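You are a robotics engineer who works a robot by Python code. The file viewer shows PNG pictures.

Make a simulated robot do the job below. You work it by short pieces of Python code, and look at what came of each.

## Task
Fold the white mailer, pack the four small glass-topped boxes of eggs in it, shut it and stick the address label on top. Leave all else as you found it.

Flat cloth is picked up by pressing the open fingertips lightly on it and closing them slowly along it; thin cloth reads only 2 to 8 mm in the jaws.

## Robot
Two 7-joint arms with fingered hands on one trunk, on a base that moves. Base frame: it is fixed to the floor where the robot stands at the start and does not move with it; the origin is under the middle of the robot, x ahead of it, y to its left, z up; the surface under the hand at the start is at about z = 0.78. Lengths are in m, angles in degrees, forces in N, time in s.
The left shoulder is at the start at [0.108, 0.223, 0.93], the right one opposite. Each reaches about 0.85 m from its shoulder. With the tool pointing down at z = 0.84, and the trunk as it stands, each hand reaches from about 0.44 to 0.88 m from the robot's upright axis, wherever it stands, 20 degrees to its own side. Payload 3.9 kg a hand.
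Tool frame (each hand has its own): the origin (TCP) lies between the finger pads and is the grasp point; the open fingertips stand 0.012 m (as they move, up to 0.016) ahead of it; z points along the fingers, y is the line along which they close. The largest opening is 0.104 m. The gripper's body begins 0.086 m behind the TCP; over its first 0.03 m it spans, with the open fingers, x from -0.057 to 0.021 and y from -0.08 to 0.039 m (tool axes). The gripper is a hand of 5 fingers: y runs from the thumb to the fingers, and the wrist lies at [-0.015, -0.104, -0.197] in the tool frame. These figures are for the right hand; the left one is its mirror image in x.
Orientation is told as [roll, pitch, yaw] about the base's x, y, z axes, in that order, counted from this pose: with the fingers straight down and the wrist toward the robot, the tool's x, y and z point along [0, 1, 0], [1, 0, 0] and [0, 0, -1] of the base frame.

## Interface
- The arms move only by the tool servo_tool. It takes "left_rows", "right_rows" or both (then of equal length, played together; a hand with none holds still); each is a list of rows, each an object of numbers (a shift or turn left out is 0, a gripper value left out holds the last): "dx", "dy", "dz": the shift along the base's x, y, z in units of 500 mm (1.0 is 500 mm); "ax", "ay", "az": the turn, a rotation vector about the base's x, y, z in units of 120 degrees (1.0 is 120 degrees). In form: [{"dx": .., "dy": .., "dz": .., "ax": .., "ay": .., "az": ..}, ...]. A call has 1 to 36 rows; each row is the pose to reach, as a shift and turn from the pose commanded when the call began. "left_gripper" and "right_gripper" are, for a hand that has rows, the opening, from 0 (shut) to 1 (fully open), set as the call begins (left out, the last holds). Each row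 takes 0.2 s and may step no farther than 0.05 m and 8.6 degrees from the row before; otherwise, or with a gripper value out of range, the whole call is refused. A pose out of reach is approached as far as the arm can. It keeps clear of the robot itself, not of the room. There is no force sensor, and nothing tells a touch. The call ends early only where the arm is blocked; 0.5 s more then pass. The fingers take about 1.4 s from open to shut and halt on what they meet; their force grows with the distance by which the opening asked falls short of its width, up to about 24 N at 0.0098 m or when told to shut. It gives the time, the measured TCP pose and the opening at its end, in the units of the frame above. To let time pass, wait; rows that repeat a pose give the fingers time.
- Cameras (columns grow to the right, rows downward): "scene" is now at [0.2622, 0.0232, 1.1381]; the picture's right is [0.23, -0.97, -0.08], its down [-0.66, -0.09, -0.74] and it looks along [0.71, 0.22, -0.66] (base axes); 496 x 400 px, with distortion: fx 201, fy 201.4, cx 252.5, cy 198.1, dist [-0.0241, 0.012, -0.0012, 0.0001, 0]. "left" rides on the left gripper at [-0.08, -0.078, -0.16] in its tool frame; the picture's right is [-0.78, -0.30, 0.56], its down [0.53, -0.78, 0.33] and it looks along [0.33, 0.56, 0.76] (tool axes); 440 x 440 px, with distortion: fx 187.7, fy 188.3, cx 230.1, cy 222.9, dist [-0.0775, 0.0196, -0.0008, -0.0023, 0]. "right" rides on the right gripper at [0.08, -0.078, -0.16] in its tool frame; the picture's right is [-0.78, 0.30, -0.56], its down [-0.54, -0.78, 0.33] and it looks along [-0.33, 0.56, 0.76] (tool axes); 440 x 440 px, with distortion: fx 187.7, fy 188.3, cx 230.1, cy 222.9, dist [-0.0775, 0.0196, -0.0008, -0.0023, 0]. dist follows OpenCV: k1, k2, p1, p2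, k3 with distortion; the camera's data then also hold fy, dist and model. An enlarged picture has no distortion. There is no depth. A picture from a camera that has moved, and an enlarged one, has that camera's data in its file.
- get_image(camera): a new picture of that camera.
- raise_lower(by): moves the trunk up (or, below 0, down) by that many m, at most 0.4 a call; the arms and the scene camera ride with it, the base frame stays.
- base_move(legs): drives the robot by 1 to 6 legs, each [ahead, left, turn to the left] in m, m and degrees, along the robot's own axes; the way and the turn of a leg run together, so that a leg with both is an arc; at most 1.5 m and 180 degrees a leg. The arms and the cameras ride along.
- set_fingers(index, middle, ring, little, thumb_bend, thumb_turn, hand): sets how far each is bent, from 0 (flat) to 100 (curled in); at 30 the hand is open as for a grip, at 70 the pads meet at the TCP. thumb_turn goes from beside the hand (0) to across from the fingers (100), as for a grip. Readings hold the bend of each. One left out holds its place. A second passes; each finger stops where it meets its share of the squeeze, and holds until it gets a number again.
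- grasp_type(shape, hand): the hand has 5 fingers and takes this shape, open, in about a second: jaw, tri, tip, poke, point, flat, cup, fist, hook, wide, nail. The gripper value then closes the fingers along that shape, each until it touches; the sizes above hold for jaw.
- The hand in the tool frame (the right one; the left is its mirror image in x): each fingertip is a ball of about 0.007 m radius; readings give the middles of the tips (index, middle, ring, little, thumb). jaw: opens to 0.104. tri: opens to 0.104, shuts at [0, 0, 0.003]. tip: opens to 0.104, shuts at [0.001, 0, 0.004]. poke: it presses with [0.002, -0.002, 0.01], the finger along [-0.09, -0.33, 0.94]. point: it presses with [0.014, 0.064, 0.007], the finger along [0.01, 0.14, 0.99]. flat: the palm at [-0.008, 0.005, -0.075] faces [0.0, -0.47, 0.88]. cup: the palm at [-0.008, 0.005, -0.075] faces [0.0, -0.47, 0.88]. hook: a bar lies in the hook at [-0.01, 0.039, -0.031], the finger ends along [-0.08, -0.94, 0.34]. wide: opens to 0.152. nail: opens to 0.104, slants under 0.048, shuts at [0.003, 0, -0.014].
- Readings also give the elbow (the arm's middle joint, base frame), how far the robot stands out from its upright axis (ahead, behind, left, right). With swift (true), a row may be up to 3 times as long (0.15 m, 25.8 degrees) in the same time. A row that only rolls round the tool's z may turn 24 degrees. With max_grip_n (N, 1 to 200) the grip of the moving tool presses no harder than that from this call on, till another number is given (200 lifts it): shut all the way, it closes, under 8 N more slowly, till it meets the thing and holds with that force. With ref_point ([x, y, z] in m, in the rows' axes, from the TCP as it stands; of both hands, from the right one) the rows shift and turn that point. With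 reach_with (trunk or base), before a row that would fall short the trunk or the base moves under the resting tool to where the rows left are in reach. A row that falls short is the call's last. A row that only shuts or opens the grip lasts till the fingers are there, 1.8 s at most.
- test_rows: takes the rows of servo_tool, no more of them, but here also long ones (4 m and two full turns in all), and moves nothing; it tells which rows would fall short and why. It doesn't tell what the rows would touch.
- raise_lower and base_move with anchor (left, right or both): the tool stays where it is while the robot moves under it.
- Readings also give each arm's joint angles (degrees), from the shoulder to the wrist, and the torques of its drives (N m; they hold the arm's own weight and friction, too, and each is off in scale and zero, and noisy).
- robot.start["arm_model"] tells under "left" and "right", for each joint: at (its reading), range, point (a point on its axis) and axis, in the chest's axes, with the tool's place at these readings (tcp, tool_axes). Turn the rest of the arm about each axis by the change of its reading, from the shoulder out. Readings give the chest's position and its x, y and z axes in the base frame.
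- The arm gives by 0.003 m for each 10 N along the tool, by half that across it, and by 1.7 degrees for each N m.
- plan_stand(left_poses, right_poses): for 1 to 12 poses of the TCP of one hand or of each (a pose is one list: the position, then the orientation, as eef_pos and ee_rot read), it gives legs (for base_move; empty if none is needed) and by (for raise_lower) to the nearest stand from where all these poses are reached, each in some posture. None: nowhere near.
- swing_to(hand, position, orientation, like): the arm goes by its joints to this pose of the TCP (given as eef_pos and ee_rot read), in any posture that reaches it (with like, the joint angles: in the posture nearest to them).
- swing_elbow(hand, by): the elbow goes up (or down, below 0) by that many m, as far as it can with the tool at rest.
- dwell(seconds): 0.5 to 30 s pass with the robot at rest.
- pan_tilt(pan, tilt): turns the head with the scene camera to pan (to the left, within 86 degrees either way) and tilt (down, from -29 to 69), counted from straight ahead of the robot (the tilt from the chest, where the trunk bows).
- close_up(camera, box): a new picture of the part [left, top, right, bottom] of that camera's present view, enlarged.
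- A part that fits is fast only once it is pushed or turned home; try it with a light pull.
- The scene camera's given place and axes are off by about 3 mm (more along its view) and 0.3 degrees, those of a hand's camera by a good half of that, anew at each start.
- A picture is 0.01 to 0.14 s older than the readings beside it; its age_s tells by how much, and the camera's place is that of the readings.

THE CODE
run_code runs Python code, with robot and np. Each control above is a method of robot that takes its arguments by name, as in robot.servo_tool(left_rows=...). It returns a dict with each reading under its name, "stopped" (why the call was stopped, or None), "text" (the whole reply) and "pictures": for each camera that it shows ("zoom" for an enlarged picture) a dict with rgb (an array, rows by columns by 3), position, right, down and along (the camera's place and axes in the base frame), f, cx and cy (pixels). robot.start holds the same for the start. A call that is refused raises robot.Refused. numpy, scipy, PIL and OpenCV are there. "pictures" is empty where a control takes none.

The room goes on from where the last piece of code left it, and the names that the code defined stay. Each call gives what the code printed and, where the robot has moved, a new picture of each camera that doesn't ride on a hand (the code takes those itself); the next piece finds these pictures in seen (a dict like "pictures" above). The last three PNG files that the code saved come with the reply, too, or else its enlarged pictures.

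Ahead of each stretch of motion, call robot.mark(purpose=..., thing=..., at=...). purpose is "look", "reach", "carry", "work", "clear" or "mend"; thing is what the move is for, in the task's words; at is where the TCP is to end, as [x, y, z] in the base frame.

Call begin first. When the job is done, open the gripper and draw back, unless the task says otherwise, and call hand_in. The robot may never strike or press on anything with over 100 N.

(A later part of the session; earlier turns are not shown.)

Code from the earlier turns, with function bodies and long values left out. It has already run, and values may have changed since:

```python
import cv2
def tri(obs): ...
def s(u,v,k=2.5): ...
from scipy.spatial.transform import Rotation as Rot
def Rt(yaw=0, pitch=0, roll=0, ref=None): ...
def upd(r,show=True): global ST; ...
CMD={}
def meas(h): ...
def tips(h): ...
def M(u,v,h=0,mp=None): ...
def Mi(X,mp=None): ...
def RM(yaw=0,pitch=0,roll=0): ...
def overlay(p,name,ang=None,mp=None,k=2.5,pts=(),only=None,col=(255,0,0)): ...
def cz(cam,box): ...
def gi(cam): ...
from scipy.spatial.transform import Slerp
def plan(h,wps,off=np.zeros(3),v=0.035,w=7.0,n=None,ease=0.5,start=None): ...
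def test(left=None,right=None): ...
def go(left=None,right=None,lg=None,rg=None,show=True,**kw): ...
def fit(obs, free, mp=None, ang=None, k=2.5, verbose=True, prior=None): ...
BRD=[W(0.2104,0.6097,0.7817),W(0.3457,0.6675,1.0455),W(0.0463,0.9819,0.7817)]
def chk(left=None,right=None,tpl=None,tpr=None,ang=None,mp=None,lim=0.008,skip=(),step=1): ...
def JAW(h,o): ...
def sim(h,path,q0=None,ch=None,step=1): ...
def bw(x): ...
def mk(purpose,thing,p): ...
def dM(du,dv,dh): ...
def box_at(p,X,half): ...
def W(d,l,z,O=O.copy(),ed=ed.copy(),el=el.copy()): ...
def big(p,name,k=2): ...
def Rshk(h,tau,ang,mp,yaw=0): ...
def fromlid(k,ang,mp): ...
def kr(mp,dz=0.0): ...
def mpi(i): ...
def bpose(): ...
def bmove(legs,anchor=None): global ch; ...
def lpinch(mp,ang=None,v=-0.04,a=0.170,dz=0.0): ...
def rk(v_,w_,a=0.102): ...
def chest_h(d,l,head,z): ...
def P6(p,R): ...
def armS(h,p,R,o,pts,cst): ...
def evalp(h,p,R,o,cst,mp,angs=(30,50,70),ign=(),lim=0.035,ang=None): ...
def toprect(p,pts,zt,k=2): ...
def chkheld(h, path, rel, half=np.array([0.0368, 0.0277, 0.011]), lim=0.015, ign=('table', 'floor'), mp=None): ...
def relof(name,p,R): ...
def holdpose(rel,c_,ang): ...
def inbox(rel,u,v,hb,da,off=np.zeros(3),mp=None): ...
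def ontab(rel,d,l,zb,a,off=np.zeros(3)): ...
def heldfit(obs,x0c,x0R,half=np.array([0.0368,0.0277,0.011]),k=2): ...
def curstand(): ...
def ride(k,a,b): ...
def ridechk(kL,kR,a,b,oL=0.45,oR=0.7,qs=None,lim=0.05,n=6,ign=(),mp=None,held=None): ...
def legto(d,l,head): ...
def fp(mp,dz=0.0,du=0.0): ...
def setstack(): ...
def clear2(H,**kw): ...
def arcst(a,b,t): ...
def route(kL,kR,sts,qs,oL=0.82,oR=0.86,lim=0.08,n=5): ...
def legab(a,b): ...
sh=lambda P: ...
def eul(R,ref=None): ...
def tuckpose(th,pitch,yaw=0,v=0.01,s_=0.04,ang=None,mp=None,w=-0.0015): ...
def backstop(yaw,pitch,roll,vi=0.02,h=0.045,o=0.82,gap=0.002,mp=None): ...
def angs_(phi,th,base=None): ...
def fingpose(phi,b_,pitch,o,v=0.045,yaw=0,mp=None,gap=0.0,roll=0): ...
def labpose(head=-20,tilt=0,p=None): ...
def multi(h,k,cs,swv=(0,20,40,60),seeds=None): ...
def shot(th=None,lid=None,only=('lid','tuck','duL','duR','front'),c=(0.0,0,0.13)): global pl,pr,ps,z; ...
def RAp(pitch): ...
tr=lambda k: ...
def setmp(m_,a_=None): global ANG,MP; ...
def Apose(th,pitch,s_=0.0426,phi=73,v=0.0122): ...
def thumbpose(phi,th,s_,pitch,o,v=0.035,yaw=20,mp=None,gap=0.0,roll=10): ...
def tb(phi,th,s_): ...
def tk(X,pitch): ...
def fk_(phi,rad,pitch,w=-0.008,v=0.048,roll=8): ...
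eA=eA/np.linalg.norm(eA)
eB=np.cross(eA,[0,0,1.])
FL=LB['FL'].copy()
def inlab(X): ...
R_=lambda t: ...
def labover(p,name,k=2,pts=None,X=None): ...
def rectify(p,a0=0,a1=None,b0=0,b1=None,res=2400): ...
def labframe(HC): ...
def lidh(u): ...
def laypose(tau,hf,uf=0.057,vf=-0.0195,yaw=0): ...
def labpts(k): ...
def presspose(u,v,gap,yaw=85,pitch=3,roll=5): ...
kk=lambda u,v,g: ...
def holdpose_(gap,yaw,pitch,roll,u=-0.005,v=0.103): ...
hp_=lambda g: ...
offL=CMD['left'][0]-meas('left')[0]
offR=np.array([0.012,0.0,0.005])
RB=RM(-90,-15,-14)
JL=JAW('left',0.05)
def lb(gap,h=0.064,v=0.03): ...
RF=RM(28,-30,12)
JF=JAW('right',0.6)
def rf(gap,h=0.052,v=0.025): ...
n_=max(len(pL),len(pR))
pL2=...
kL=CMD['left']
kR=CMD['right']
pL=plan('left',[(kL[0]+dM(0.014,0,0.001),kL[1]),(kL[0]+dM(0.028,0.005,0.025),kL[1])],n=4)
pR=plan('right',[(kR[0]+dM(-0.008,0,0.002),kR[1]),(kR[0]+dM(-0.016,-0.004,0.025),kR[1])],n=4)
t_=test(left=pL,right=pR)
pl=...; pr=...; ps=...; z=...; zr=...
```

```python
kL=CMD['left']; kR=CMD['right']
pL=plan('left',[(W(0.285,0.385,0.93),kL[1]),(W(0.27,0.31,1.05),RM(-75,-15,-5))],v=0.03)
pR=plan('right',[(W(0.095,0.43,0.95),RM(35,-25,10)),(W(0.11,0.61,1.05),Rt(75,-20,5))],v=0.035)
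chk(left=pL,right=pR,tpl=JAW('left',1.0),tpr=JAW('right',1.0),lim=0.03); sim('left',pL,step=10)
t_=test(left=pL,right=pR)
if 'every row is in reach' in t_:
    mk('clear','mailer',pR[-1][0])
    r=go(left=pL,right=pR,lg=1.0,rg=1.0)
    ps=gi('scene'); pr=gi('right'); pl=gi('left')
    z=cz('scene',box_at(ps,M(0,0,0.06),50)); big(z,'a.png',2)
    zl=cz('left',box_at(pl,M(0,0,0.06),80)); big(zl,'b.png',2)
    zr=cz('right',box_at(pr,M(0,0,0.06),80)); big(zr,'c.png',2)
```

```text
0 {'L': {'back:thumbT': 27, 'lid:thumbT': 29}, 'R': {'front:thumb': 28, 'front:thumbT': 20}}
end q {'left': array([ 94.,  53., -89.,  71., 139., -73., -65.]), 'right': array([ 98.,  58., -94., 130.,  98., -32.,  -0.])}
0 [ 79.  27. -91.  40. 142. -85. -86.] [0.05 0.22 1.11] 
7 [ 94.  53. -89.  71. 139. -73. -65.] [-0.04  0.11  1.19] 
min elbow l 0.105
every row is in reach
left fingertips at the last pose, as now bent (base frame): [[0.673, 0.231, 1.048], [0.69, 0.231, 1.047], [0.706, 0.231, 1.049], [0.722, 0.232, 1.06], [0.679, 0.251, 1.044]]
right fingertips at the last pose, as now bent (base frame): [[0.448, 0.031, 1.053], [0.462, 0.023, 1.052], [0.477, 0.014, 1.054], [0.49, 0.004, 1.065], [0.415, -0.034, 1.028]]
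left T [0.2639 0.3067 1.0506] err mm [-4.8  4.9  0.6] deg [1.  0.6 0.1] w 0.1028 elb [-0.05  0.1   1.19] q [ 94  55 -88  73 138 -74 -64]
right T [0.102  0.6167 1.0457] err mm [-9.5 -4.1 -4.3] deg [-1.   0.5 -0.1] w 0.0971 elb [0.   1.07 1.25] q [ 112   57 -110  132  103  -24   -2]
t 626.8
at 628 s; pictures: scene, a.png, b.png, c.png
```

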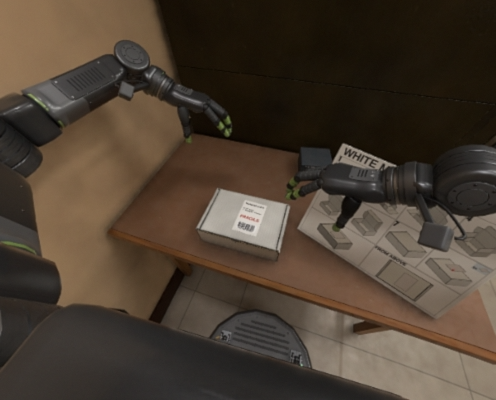

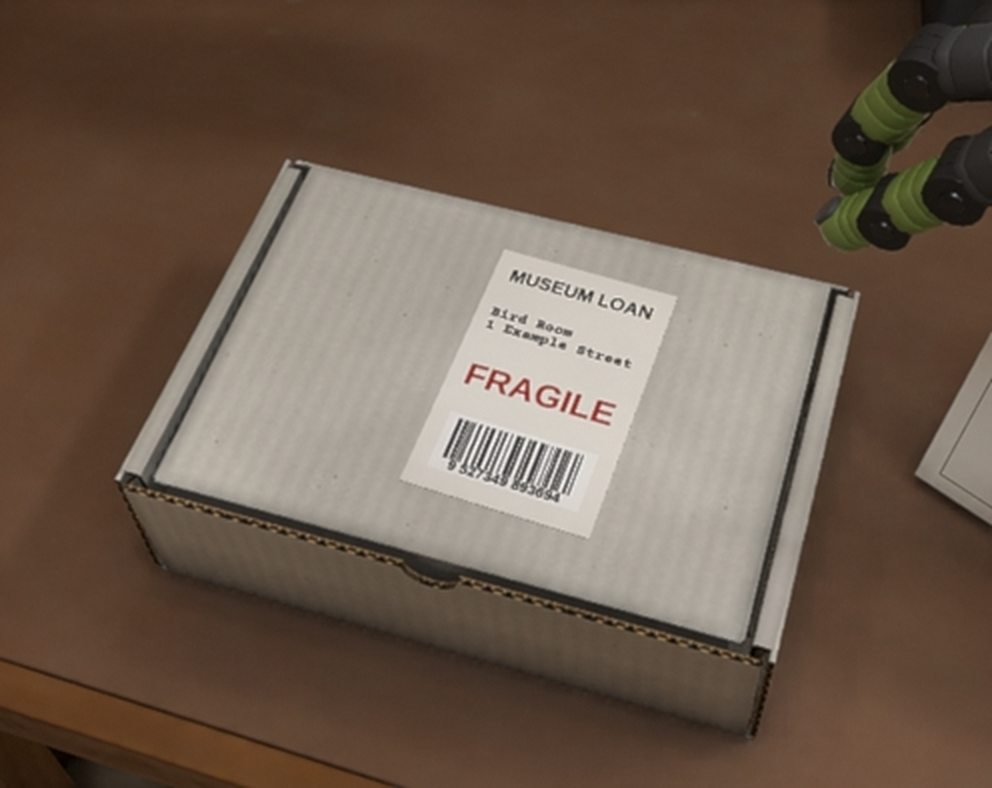

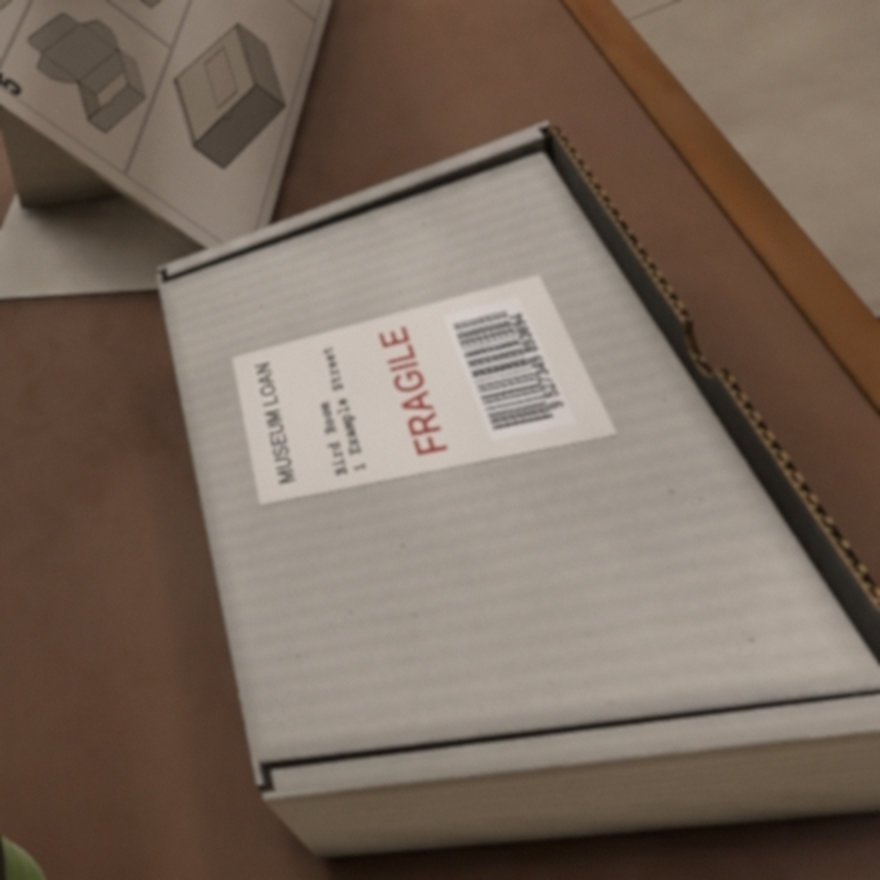

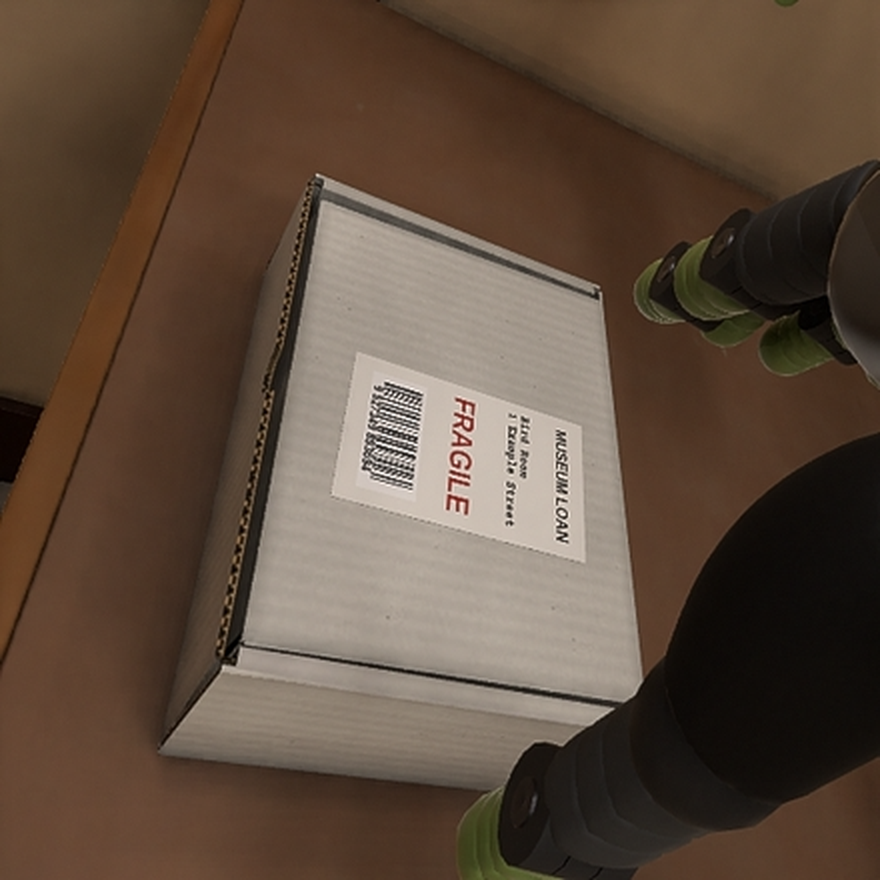

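```python
z0=z
for n_,a_,b_,c_ in[('label far-left',(503,250),(259,503),(582,426)),('label far-right',(677,296),(233,357),(585,561)),('label near-right',(589,538),(541,275),(332,495)),('label near-left',(401,479),(615,433),(357,352))]:
    X,res=tri([(z,*s(*a_,2)),(zl,*s(*b_,2)),(zr,*s(*c_,2))]); print(n_,Mi(X).round(4),res)
obs=[(z,'front',(-0.1561,0.1236),(122,483),2),(z,'front',(-0.1561,-0.1236),(771,663),2),(z,'front',(-0.0815,-0.1236),(753,737),2),(z,'front',(-0.0815,0.1236),(160,566),2),(z,'lid',(0.3158,0.1155),(155,482),2),(z,'lid',(0.3158,-0.1155),(746,642),2),(z,'back',(0.1565,0.1236),(297,162),2),(z,'back',(0.1565,-0.1236),(850,288),2),(zr,'lid',(0.3158,0.1155),(322,199),2),(zl,'outL',(0.0828,0.1255),(320,857),2),(zl,'outL',(0.0828,0.2005),(264,798),2)]
m2,a2=fit(obs,['x','y','a','lid','back','front'],k=2)
r=upd(robot.dwell(seconds=4),False)
ps=gi('scene'); z=cz('scene',box_at(ps,M(0,0,0.06),50)); big(z,'a.png',2)
print('picture change',np.abs(cv2.GaussianBlur(z['rgb'],(5,5),0).astype(float)-cv2.GaussianBlur(z0['rgb'],(5,5),0)).max())
pl=gi('left'); zd=cz('left',box_at(pl,W(0.49,0.63,0.83),40))
labover(zd,'b.png',X=np.array([FL+eA*a_+eB*b_ for a_,b_ in[(0.0324,-0.0225),(0.1389,-0.0225),(0.1389,0.099),(0.0324,0.099)]]))
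labover(ps,'c.png',X=np.array([BRD[0],BRD[1],BRD[1]+BRD[2]-BRD[0],BRD[2]]))
```

```text
label far-left [0.0603 0.0177 0.0736] [0.0015, 0.0007, 0.0014]
label far-right [ 0.0562 -0.0578  0.0737] [0.0011, 0.0008, 0.001]
label near-right [-0.0573 -0.0522  0.0701] [0.0011, 0.0013, 0.0014]
label near-left [-0.0533  0.0231  0.0703] [0.0011, 0.0007, 0.0011]
{'x': 537.3, 'y': 143.7, 'a': -15.7, 'lid': 94.8, 'back': 88.0, 'front': 88.9} res [ 0.2  0.9 -2.8 -1.3 -2.3 -1.5  2.6  1.8  0.2 -0.  -0.   0.1 -2.3 -0.8  0.3 -0.4 -0.1 -0.1 -0.4 -2.   0.5 -2. ] centreT [0.1564 0.4425 0.7836] rel 1.1
picture change 68.0
at 634 s; pictures: scene, a.png, b.png, c.png
```

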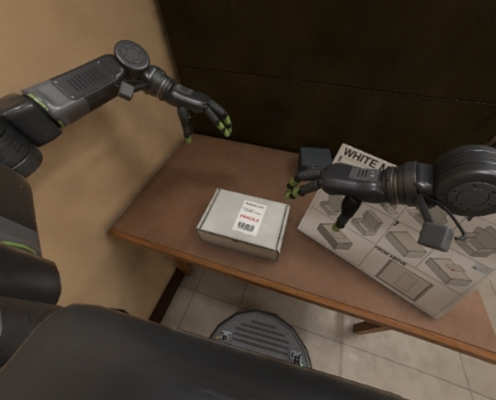

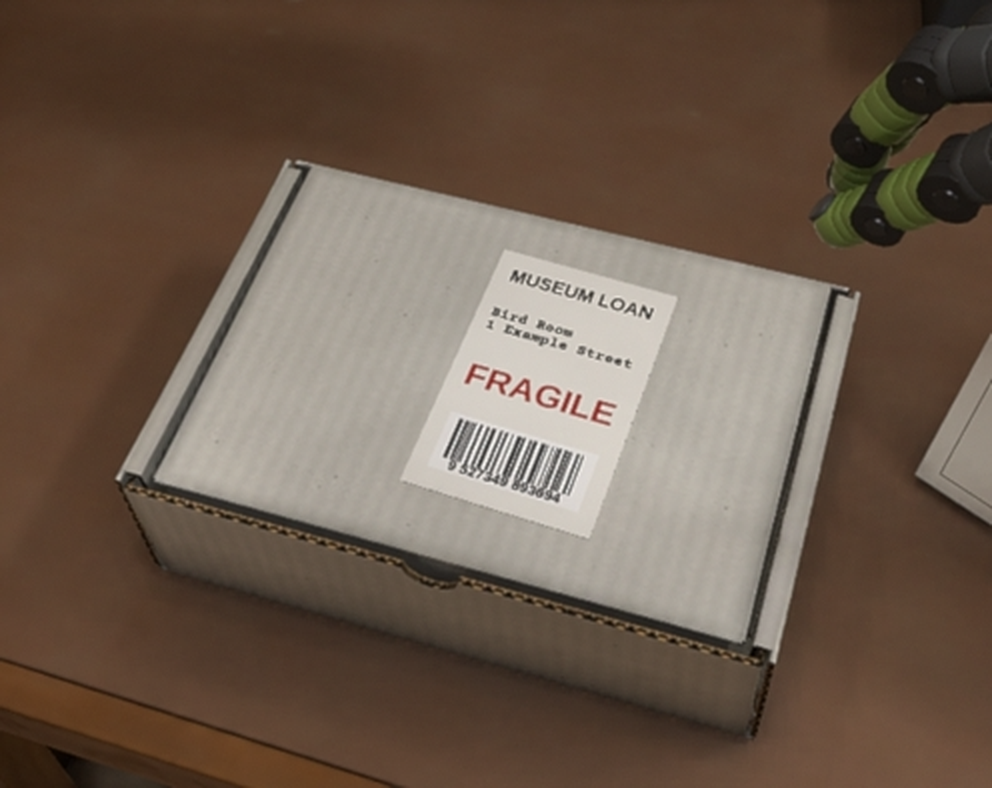

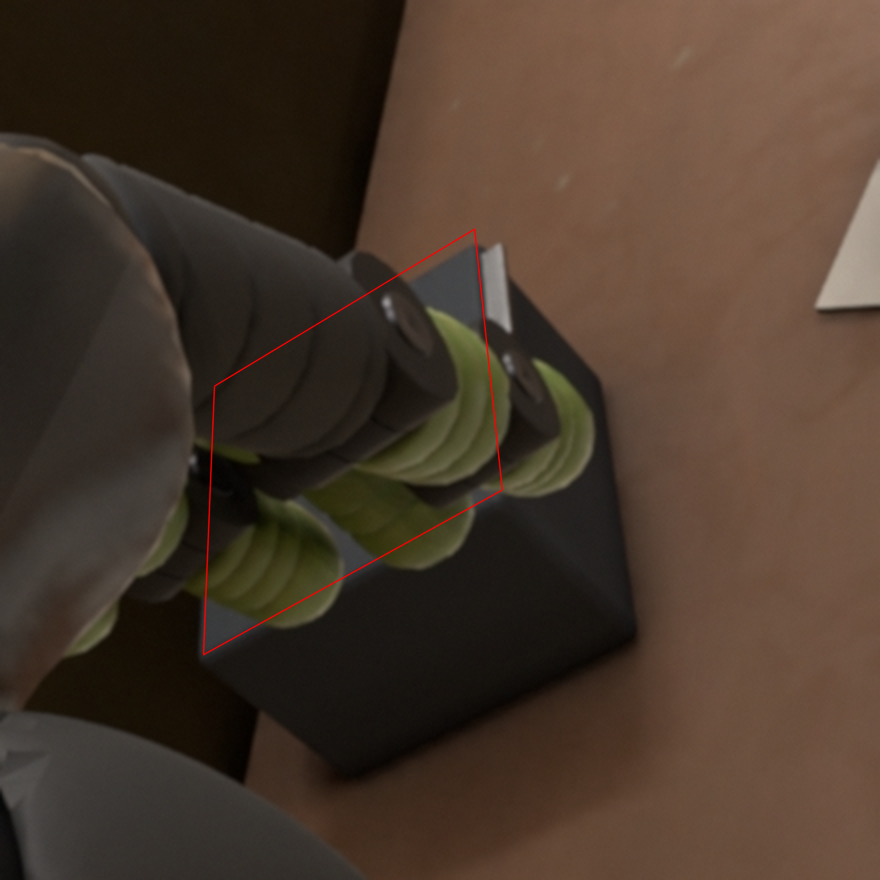

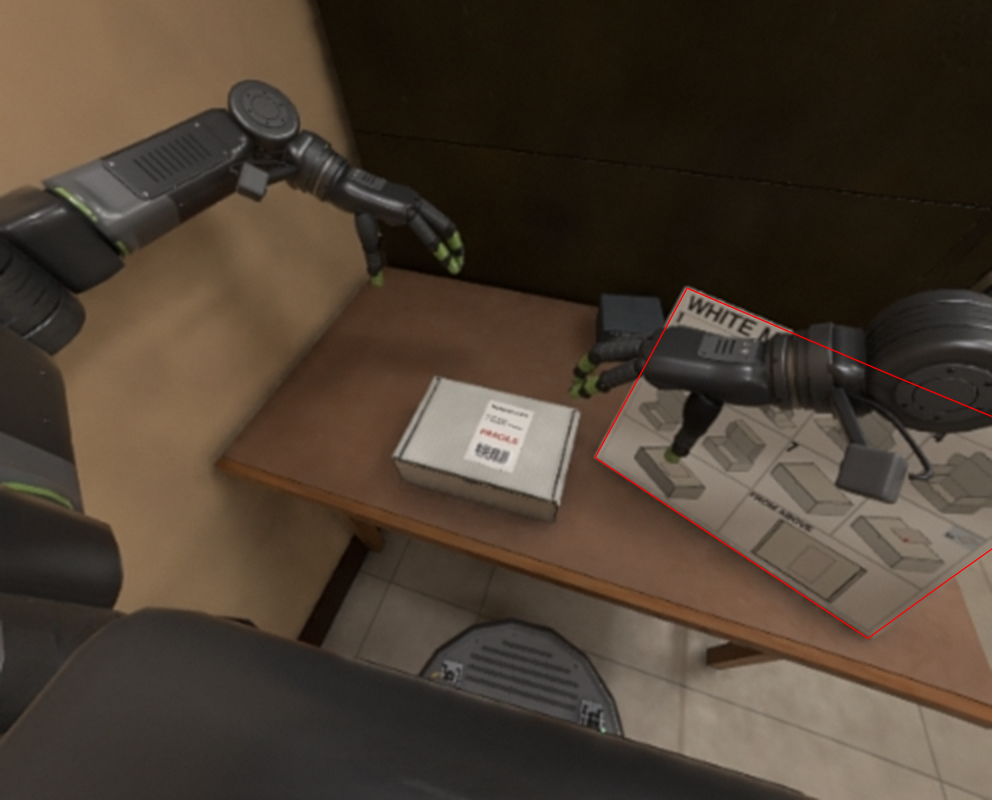

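Request:
hand_in()

```text
Handed in.
```

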